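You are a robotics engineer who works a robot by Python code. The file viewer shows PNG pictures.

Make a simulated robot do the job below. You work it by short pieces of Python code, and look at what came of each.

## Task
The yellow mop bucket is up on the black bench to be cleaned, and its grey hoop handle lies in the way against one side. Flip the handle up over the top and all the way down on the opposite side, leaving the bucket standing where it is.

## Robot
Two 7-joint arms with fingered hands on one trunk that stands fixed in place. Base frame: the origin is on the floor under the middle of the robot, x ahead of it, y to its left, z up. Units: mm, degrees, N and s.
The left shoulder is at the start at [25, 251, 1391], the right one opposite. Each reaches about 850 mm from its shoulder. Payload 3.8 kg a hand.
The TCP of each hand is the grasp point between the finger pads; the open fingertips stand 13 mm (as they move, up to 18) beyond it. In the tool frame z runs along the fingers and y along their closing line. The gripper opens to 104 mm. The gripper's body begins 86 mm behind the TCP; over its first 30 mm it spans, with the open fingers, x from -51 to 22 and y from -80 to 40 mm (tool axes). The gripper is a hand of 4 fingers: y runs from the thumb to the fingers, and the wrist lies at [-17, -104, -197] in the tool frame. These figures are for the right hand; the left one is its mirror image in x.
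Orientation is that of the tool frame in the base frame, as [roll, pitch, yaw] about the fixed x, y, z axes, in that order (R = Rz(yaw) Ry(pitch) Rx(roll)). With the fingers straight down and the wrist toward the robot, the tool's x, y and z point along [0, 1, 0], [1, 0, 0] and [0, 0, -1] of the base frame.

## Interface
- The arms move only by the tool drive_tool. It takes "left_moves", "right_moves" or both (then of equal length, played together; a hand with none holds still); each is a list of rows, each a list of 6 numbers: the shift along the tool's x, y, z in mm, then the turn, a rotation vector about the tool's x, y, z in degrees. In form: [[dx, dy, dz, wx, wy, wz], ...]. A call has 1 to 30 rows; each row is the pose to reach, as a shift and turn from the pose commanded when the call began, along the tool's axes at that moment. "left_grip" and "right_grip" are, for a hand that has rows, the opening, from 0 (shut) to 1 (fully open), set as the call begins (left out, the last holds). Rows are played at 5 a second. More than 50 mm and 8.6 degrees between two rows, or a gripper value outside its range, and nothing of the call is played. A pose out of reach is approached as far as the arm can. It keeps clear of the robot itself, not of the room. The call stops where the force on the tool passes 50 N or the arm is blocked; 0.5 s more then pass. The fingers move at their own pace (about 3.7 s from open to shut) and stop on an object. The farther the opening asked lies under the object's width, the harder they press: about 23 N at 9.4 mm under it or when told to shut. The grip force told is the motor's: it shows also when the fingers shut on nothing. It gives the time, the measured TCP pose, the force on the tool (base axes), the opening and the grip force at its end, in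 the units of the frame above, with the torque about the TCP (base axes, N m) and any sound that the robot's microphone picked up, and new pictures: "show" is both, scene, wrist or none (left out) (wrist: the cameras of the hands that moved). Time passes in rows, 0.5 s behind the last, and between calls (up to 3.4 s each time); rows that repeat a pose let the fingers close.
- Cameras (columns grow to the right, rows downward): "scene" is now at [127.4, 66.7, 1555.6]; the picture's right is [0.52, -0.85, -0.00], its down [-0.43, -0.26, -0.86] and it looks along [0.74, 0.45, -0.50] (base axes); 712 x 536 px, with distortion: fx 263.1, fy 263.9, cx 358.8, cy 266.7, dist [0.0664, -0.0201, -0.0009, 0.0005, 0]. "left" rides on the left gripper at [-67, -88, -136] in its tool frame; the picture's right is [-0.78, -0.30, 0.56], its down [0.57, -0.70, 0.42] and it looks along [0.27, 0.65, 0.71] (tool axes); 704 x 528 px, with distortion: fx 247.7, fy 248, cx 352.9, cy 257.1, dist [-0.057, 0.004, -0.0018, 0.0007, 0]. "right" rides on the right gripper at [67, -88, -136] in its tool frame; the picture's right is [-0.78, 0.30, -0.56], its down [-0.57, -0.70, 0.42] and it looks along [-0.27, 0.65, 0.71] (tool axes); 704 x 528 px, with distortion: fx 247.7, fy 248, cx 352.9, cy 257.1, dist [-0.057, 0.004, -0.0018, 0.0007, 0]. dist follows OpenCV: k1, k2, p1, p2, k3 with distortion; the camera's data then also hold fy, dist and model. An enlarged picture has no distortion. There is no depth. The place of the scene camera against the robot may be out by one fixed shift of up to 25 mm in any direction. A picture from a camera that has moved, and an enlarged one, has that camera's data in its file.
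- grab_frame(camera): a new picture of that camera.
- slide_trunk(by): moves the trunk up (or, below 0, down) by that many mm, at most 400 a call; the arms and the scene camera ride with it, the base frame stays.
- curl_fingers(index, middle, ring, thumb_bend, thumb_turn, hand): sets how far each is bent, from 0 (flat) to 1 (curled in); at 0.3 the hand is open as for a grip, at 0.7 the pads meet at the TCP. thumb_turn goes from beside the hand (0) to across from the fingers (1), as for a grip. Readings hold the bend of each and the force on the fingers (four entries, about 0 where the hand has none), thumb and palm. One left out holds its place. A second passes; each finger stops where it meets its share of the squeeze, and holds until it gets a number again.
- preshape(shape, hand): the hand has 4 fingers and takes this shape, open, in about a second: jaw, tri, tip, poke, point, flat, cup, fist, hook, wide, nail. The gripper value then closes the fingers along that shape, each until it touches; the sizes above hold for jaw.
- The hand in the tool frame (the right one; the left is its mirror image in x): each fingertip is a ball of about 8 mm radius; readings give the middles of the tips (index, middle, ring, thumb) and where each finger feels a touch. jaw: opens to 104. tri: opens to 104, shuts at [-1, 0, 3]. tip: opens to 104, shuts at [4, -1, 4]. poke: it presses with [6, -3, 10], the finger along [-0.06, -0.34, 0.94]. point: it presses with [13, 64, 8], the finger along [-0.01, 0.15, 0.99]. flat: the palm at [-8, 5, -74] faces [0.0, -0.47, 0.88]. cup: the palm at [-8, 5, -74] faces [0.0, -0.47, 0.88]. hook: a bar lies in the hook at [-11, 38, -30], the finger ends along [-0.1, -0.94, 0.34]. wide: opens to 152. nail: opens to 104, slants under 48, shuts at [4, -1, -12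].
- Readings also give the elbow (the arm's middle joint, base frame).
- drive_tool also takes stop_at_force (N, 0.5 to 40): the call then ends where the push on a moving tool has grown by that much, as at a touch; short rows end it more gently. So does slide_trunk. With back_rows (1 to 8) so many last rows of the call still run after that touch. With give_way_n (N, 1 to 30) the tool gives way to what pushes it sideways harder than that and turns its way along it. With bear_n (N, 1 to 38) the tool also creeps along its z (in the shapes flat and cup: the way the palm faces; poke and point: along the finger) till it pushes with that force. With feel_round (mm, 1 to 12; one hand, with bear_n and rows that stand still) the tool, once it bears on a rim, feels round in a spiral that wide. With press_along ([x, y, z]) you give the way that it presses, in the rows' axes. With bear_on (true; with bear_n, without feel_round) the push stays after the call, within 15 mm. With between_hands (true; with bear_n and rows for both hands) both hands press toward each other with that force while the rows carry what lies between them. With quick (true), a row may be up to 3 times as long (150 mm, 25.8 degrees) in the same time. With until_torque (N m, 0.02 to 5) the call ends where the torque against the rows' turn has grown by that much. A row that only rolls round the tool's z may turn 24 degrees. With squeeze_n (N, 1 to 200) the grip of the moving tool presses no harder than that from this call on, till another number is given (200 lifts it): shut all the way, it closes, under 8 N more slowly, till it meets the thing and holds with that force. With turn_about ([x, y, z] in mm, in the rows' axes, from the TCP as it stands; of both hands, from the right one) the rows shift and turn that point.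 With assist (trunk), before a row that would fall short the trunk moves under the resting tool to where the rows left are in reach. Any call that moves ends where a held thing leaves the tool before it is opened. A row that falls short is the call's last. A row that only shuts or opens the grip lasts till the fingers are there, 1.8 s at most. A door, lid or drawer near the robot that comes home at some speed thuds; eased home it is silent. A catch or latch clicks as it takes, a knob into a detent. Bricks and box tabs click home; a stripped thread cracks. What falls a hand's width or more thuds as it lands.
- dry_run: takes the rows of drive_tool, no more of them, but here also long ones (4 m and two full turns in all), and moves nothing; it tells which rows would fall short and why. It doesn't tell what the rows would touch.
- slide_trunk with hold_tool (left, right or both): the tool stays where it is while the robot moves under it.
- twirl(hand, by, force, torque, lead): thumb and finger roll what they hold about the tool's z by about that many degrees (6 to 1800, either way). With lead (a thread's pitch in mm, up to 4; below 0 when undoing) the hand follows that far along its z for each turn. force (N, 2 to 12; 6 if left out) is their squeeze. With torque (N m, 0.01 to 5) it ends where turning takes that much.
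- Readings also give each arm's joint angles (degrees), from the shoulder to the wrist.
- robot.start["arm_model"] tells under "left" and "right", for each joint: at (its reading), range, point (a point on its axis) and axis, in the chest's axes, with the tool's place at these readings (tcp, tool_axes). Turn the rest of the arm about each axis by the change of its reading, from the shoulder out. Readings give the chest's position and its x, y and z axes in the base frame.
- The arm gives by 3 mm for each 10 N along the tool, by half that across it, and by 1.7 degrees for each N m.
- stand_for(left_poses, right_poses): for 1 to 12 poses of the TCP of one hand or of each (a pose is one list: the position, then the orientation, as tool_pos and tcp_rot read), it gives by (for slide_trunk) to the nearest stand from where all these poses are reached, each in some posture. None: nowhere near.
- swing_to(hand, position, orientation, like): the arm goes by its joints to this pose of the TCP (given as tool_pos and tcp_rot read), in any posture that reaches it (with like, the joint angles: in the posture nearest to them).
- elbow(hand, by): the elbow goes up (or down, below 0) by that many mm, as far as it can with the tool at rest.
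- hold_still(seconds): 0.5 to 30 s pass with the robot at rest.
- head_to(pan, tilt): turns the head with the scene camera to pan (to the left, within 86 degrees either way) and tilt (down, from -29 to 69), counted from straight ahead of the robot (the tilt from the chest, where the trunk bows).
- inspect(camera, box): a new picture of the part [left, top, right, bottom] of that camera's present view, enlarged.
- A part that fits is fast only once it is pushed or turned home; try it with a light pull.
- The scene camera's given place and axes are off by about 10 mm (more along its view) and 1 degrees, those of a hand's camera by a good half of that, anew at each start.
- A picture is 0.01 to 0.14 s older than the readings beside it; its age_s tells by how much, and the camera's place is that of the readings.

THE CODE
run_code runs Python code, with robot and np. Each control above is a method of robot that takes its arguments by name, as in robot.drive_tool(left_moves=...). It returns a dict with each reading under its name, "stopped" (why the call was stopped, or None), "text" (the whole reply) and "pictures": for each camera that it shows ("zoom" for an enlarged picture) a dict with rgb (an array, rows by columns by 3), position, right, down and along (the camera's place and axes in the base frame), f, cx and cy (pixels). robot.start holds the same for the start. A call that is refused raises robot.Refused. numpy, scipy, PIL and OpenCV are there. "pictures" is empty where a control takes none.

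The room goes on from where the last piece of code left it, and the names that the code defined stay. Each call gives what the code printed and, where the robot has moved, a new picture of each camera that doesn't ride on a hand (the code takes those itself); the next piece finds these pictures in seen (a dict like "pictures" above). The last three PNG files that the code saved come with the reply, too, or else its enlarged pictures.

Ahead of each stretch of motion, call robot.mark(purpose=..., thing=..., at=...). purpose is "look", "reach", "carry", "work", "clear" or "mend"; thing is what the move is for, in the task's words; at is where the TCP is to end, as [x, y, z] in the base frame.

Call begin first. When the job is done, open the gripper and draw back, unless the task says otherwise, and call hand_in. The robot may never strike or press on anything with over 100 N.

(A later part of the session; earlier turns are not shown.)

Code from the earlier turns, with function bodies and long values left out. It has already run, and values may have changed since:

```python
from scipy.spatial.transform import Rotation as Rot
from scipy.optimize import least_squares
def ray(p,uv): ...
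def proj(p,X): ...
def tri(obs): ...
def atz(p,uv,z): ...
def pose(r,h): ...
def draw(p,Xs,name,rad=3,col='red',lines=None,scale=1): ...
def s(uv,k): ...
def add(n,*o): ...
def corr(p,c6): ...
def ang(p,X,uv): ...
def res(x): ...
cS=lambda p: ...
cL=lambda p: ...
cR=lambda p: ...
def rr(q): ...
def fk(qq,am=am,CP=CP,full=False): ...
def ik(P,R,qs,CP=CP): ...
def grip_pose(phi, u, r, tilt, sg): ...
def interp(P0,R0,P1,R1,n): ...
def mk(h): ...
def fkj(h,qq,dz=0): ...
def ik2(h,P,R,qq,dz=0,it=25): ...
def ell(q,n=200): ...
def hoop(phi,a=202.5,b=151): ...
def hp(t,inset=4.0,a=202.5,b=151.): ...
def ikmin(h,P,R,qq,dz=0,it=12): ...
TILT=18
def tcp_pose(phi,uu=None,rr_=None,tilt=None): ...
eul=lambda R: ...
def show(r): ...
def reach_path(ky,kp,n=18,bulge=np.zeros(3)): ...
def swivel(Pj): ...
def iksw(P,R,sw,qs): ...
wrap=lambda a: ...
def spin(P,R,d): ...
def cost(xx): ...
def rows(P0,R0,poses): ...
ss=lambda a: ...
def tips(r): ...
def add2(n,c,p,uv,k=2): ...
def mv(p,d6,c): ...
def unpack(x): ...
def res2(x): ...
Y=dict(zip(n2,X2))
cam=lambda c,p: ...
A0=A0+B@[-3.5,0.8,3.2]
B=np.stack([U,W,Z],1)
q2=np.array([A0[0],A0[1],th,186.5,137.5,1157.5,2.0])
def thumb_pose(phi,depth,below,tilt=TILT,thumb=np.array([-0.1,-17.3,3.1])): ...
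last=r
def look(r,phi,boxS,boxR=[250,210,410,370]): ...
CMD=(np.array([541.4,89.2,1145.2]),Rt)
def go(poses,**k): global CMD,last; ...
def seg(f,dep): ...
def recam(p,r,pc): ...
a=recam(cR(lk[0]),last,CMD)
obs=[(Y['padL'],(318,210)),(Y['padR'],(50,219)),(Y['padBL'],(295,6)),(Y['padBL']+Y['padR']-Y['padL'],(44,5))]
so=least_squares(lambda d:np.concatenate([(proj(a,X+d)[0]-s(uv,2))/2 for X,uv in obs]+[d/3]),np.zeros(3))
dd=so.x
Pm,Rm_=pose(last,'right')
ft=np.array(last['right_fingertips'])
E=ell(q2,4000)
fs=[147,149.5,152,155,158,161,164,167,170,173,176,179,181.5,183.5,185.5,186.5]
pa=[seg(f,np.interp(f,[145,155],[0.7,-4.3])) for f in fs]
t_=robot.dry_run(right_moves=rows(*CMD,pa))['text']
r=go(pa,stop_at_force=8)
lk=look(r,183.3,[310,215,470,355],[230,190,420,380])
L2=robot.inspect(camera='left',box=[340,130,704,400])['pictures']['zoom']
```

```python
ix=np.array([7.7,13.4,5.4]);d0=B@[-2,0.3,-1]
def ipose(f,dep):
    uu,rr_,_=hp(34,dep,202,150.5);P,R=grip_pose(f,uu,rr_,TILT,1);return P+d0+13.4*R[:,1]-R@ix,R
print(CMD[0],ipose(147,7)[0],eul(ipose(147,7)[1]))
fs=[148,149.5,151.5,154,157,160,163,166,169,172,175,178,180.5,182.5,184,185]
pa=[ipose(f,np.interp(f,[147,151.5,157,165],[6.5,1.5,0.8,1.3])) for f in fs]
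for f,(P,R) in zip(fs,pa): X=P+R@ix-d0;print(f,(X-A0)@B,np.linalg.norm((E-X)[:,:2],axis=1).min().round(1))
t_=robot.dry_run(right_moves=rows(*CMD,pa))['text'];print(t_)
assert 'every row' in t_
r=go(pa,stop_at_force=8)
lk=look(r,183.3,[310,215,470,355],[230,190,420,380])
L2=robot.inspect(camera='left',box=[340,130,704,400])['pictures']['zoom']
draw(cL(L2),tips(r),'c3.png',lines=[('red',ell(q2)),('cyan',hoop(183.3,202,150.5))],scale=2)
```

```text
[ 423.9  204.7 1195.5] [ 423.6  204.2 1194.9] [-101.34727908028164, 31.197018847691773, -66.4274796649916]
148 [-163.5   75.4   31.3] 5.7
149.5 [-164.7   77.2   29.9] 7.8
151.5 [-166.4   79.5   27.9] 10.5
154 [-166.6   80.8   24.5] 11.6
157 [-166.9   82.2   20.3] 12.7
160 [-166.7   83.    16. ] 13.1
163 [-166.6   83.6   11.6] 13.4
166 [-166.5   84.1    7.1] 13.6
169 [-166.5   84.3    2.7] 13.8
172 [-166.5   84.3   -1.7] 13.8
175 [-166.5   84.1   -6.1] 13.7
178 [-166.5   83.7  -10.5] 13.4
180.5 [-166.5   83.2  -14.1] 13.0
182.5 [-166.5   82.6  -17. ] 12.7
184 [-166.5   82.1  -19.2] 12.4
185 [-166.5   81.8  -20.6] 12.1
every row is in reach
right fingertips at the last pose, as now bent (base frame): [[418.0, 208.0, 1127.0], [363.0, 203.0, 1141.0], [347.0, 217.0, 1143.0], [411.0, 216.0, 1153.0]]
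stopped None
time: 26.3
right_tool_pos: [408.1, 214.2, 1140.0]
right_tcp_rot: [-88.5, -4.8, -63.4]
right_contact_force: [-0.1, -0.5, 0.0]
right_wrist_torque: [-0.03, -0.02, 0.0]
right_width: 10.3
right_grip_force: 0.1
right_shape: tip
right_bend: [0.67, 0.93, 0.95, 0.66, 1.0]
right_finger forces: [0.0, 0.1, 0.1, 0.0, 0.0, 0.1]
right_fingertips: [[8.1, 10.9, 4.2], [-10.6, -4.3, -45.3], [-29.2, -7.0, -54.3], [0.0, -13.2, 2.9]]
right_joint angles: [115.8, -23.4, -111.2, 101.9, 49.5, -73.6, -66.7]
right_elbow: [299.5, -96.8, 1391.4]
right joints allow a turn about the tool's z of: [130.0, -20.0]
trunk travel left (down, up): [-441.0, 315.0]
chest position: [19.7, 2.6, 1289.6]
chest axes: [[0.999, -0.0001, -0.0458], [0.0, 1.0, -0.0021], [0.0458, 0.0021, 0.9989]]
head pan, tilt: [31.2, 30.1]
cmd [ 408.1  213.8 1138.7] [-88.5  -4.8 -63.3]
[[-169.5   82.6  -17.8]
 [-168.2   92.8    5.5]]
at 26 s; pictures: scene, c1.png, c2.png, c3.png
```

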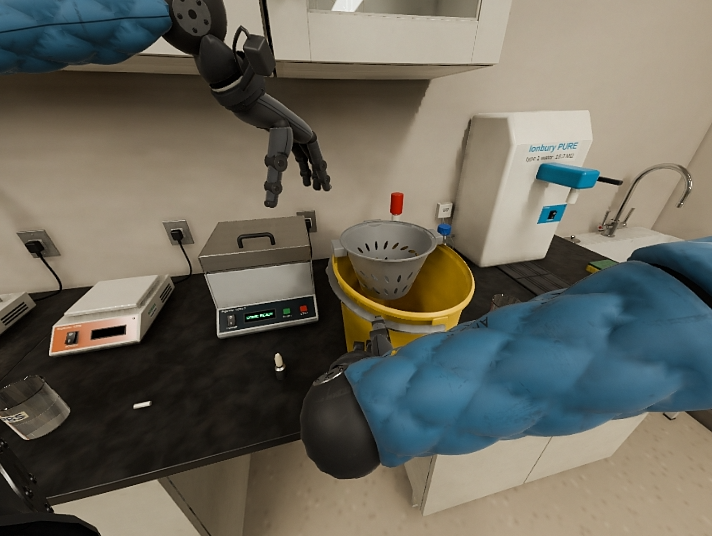

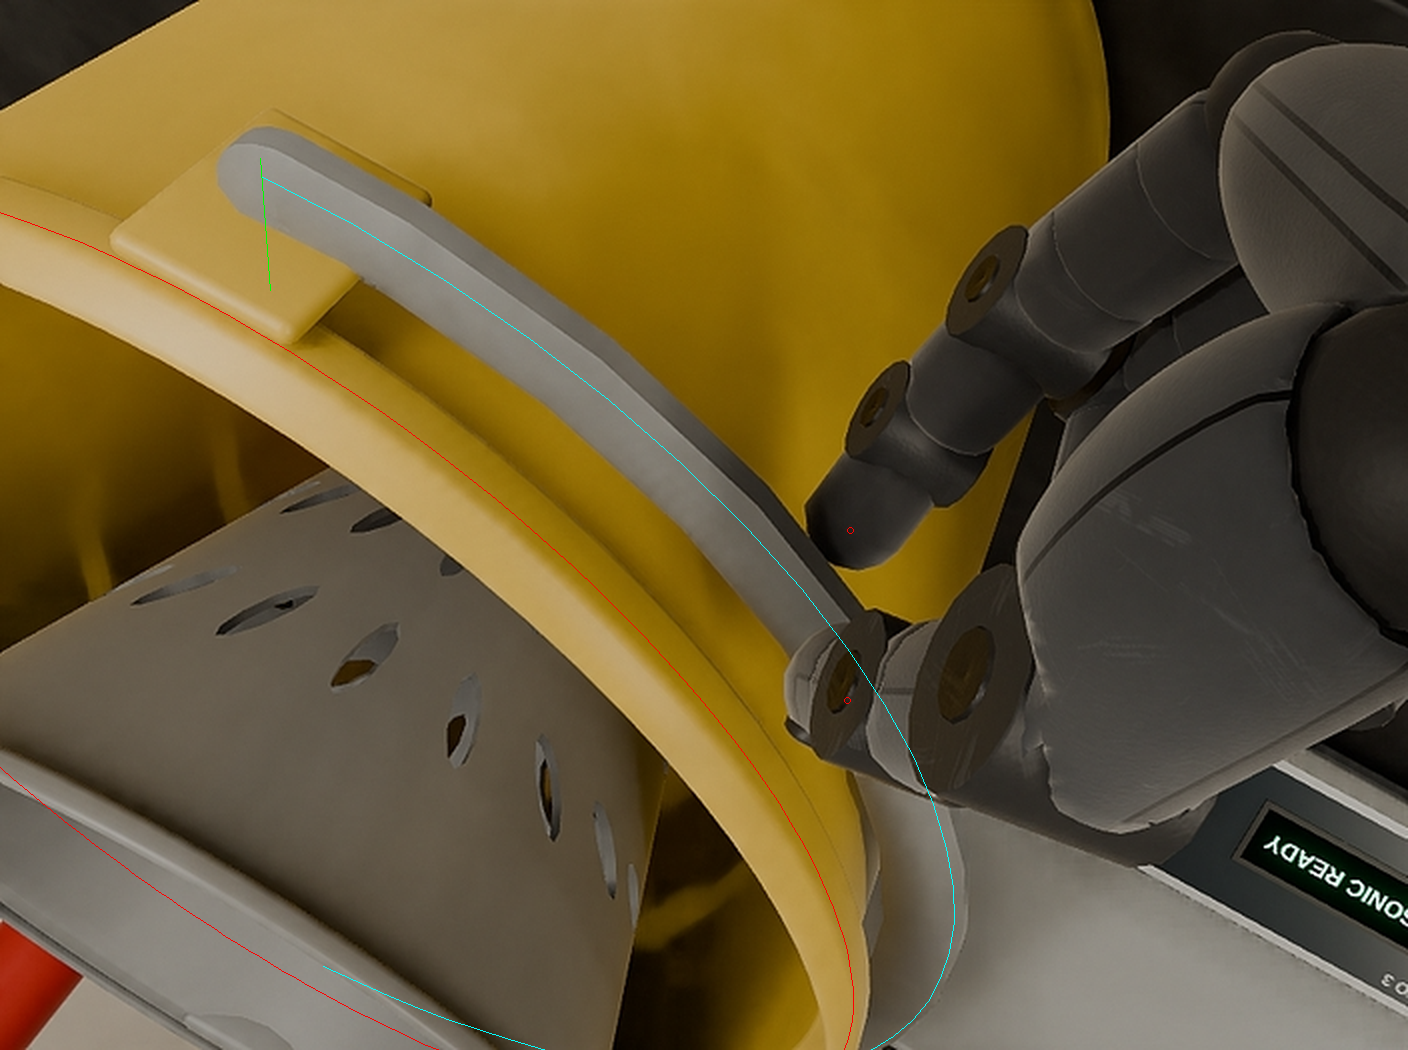

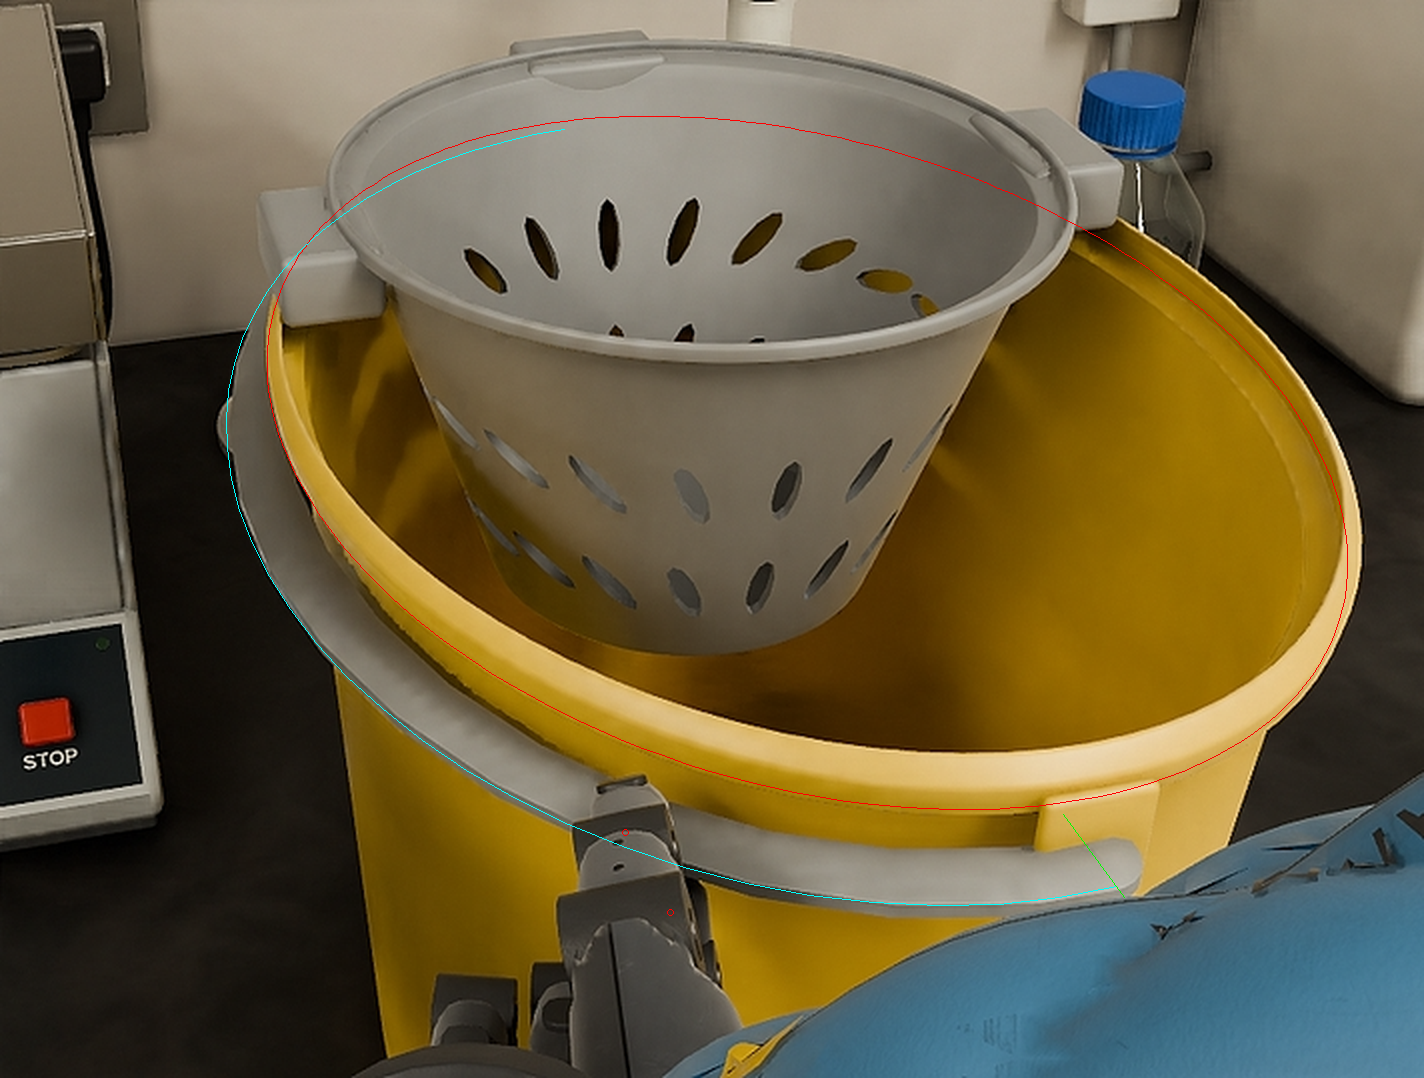

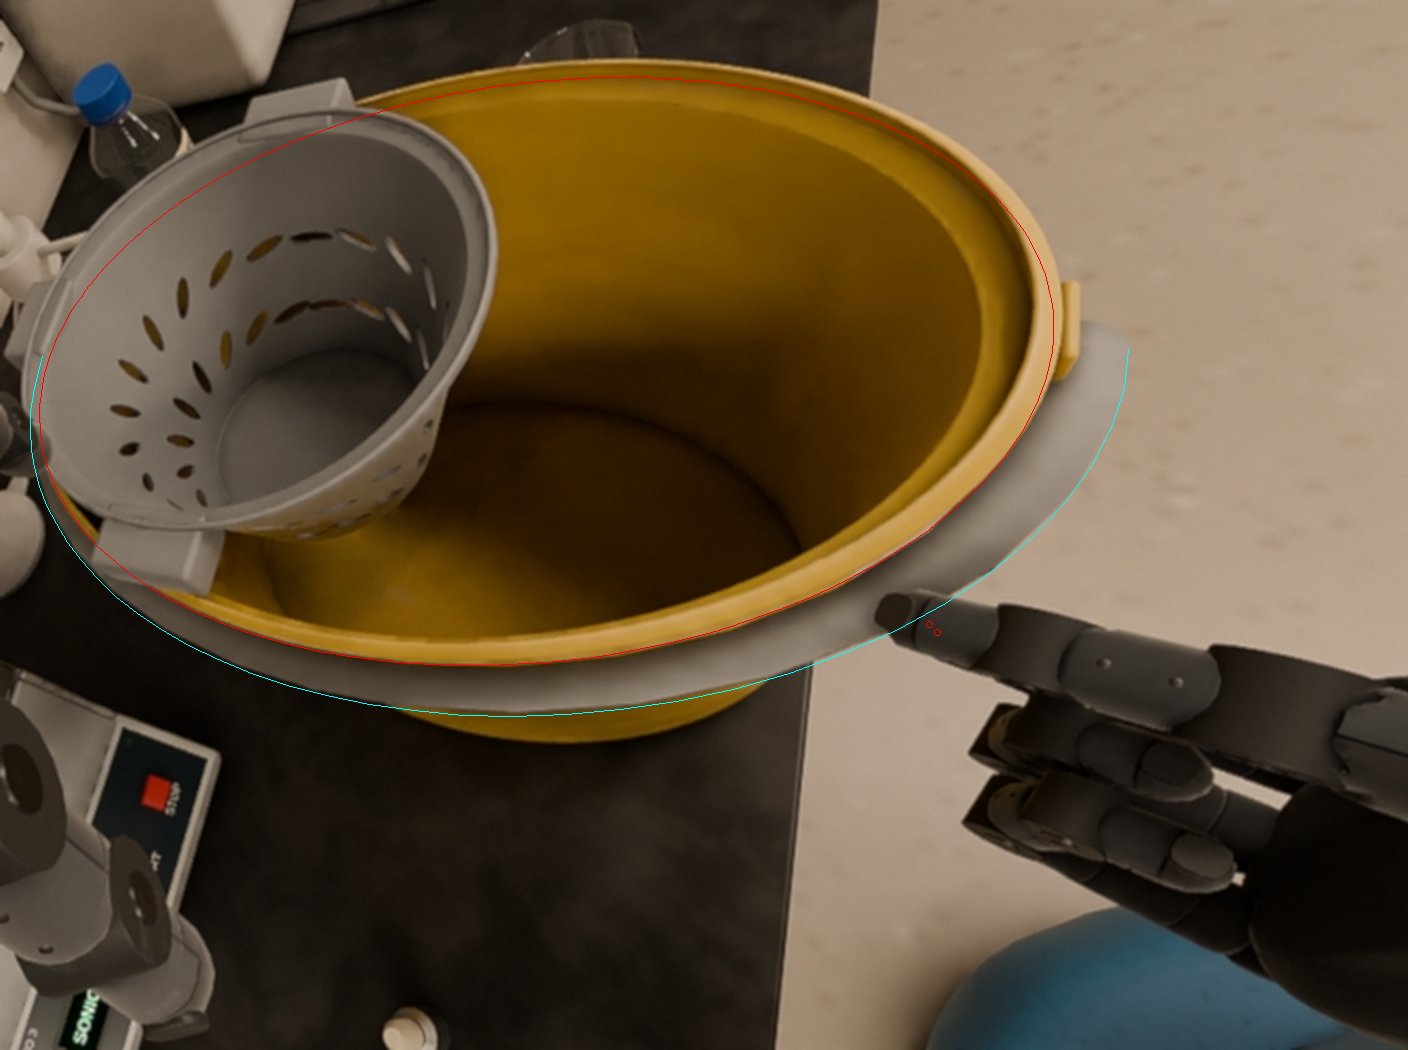

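```python
b0=(CMD[0]-A0)@B;b1=b0+[-70,5,0];b2=np.array([-330,-20,20.])
pa=[]
for k in np.linspace(0,1,17)[1:]:
    a=0.35*k+0.65*ss(k);b=(1-a)**2*b0+2*a*(1-a)*b1+a*a*b2
    pa.append((A0+B@b,Rot.from_euler('z',45*a,degrees=True).as_matrix()@CMD[1]))
t_=robot.dry_run(right_moves=rows(*CMD,pa))['text'];print(t_)
HO=np.vstack([hoop(183.3,202,150.5),ell(q2)])
print([round(min(np.linalg.norm((HO-(P+R@t3))[:,:2],axis=1).min() for t3 in ([10,20,8],[0,-20,8],[-40,40,-15]))) for P,R in pa])
assert 'every row' in t_
robot.mark(purpose='clear',thing='grey hoop handle of the mop bucket',at=[float(a) for a in pa[-1][0]])
r=go(pa,right_grip=1.0)
zf=robot.inspect(camera='scene',box=[280,195,540,415])['pictures']['zoom']
draw(cS(zf),[Y['padL'],Y['padR'],Y['tabR2']],'c2.png',lines=[('cyan',hoop(183.3,202,150.5)[:26])],scale=2)
L3=robot.grab_frame(camera='left')['pictures']['left'];draw(cL(L3),None,'c3.png')
```

```text
every row is in reach
right fingertips at the last pose, as now bent (base frame): [[384.0, 24.0, 1158.0], [350.0, -18.0, 1170.0], [329.0, -19.0, 1171.0], [375.0, 25.0, 1181.0]]
[1, 6, 10, 15, 22, 29, 36, 45, 54, 63, 73, 84, 94, 103, 112, 118]
stopped None
time: 29.9
right_tool_pos: [375.8, 22.8, 1166.6]
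right_tcp_rot: [-88.4, -4.7, -18.3]
right_contact_force: [-0.2, 0.1, -0.2]
right_wrist_torque: [-0.01, 0.0, 0.01]
right_width: 96.9
right_grip_force: 0.0
right_shape: tip
right_bend: [0.31, 0.93, 0.95, 0.35, 0.98]
right_finger forces: [0.0, 0.1, 0.0, 0.0, 0.0, 0.0]
right_fingertips: [[11.6, 57.3, 3.3], [-10.6, -4.3, -45.3], [-29.2, -7.0, -54.3], [0.0, -59.9, 1.4]]
right_joint angles: [117.6, 38.7, -121.9, 140.5, 31.5, -26.1, -112.2]
right_elbow: [284.7, -433.6, 1391.3]
right joints allow a turn about the tool's z of: [280.0, -10.0]
trunk travel left (down, up): [-441.0, 315.0]
chest position: [19.5, 1.1, 1291.1]
chest axes: [[0.999, 0.0, -0.0455], [0.0, 1.0, -0.0007], [0.0455, 0.0007, 0.999]]
head pan, tilt: [31.2, 30.1]
cmd [ 374.4   22.4 1167.7] [-88.5  -4.8 -18.3]
at 30 s; pictures: scene, c2.png, c3.png
```

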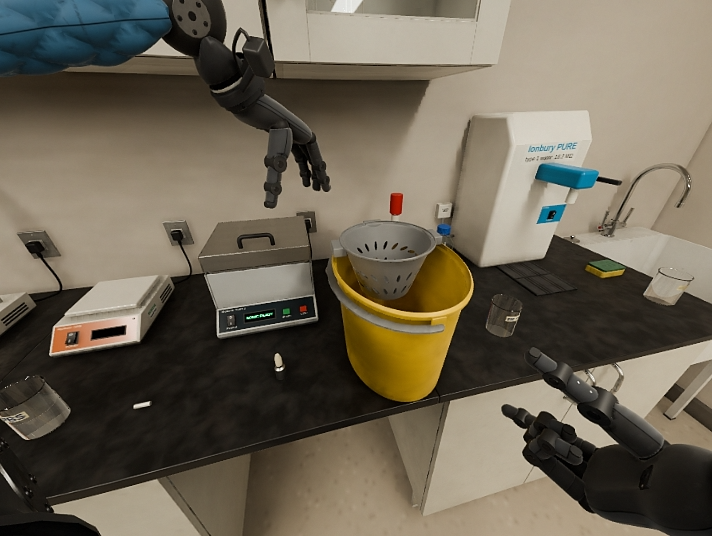

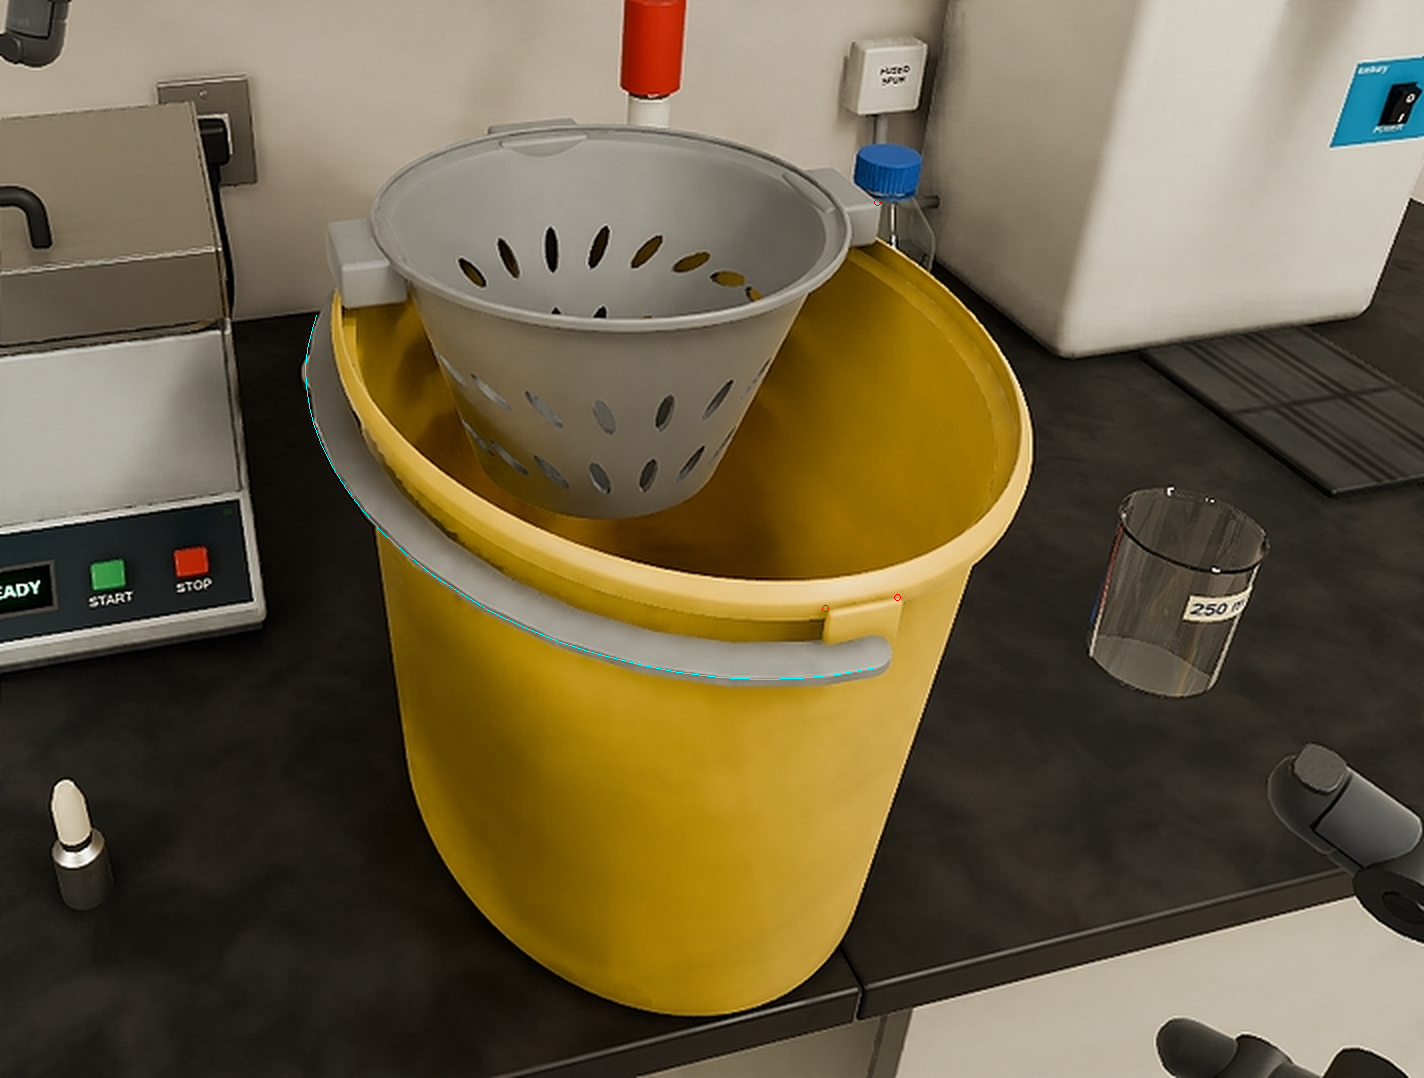

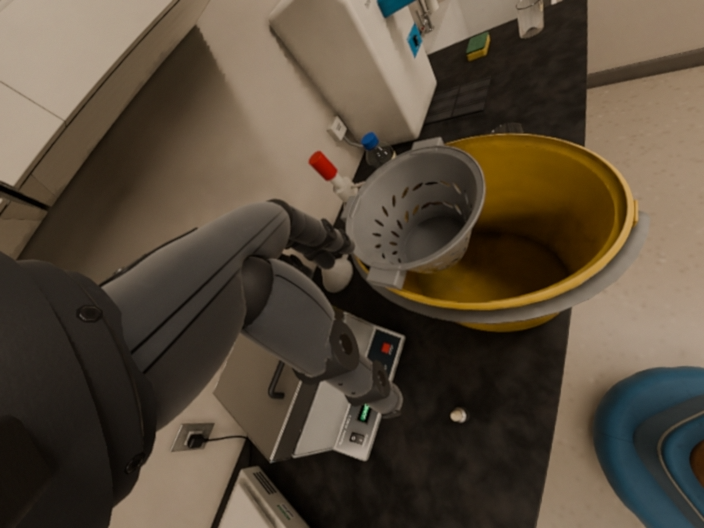

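Request:
hand_in()

```text
Handed in.
```

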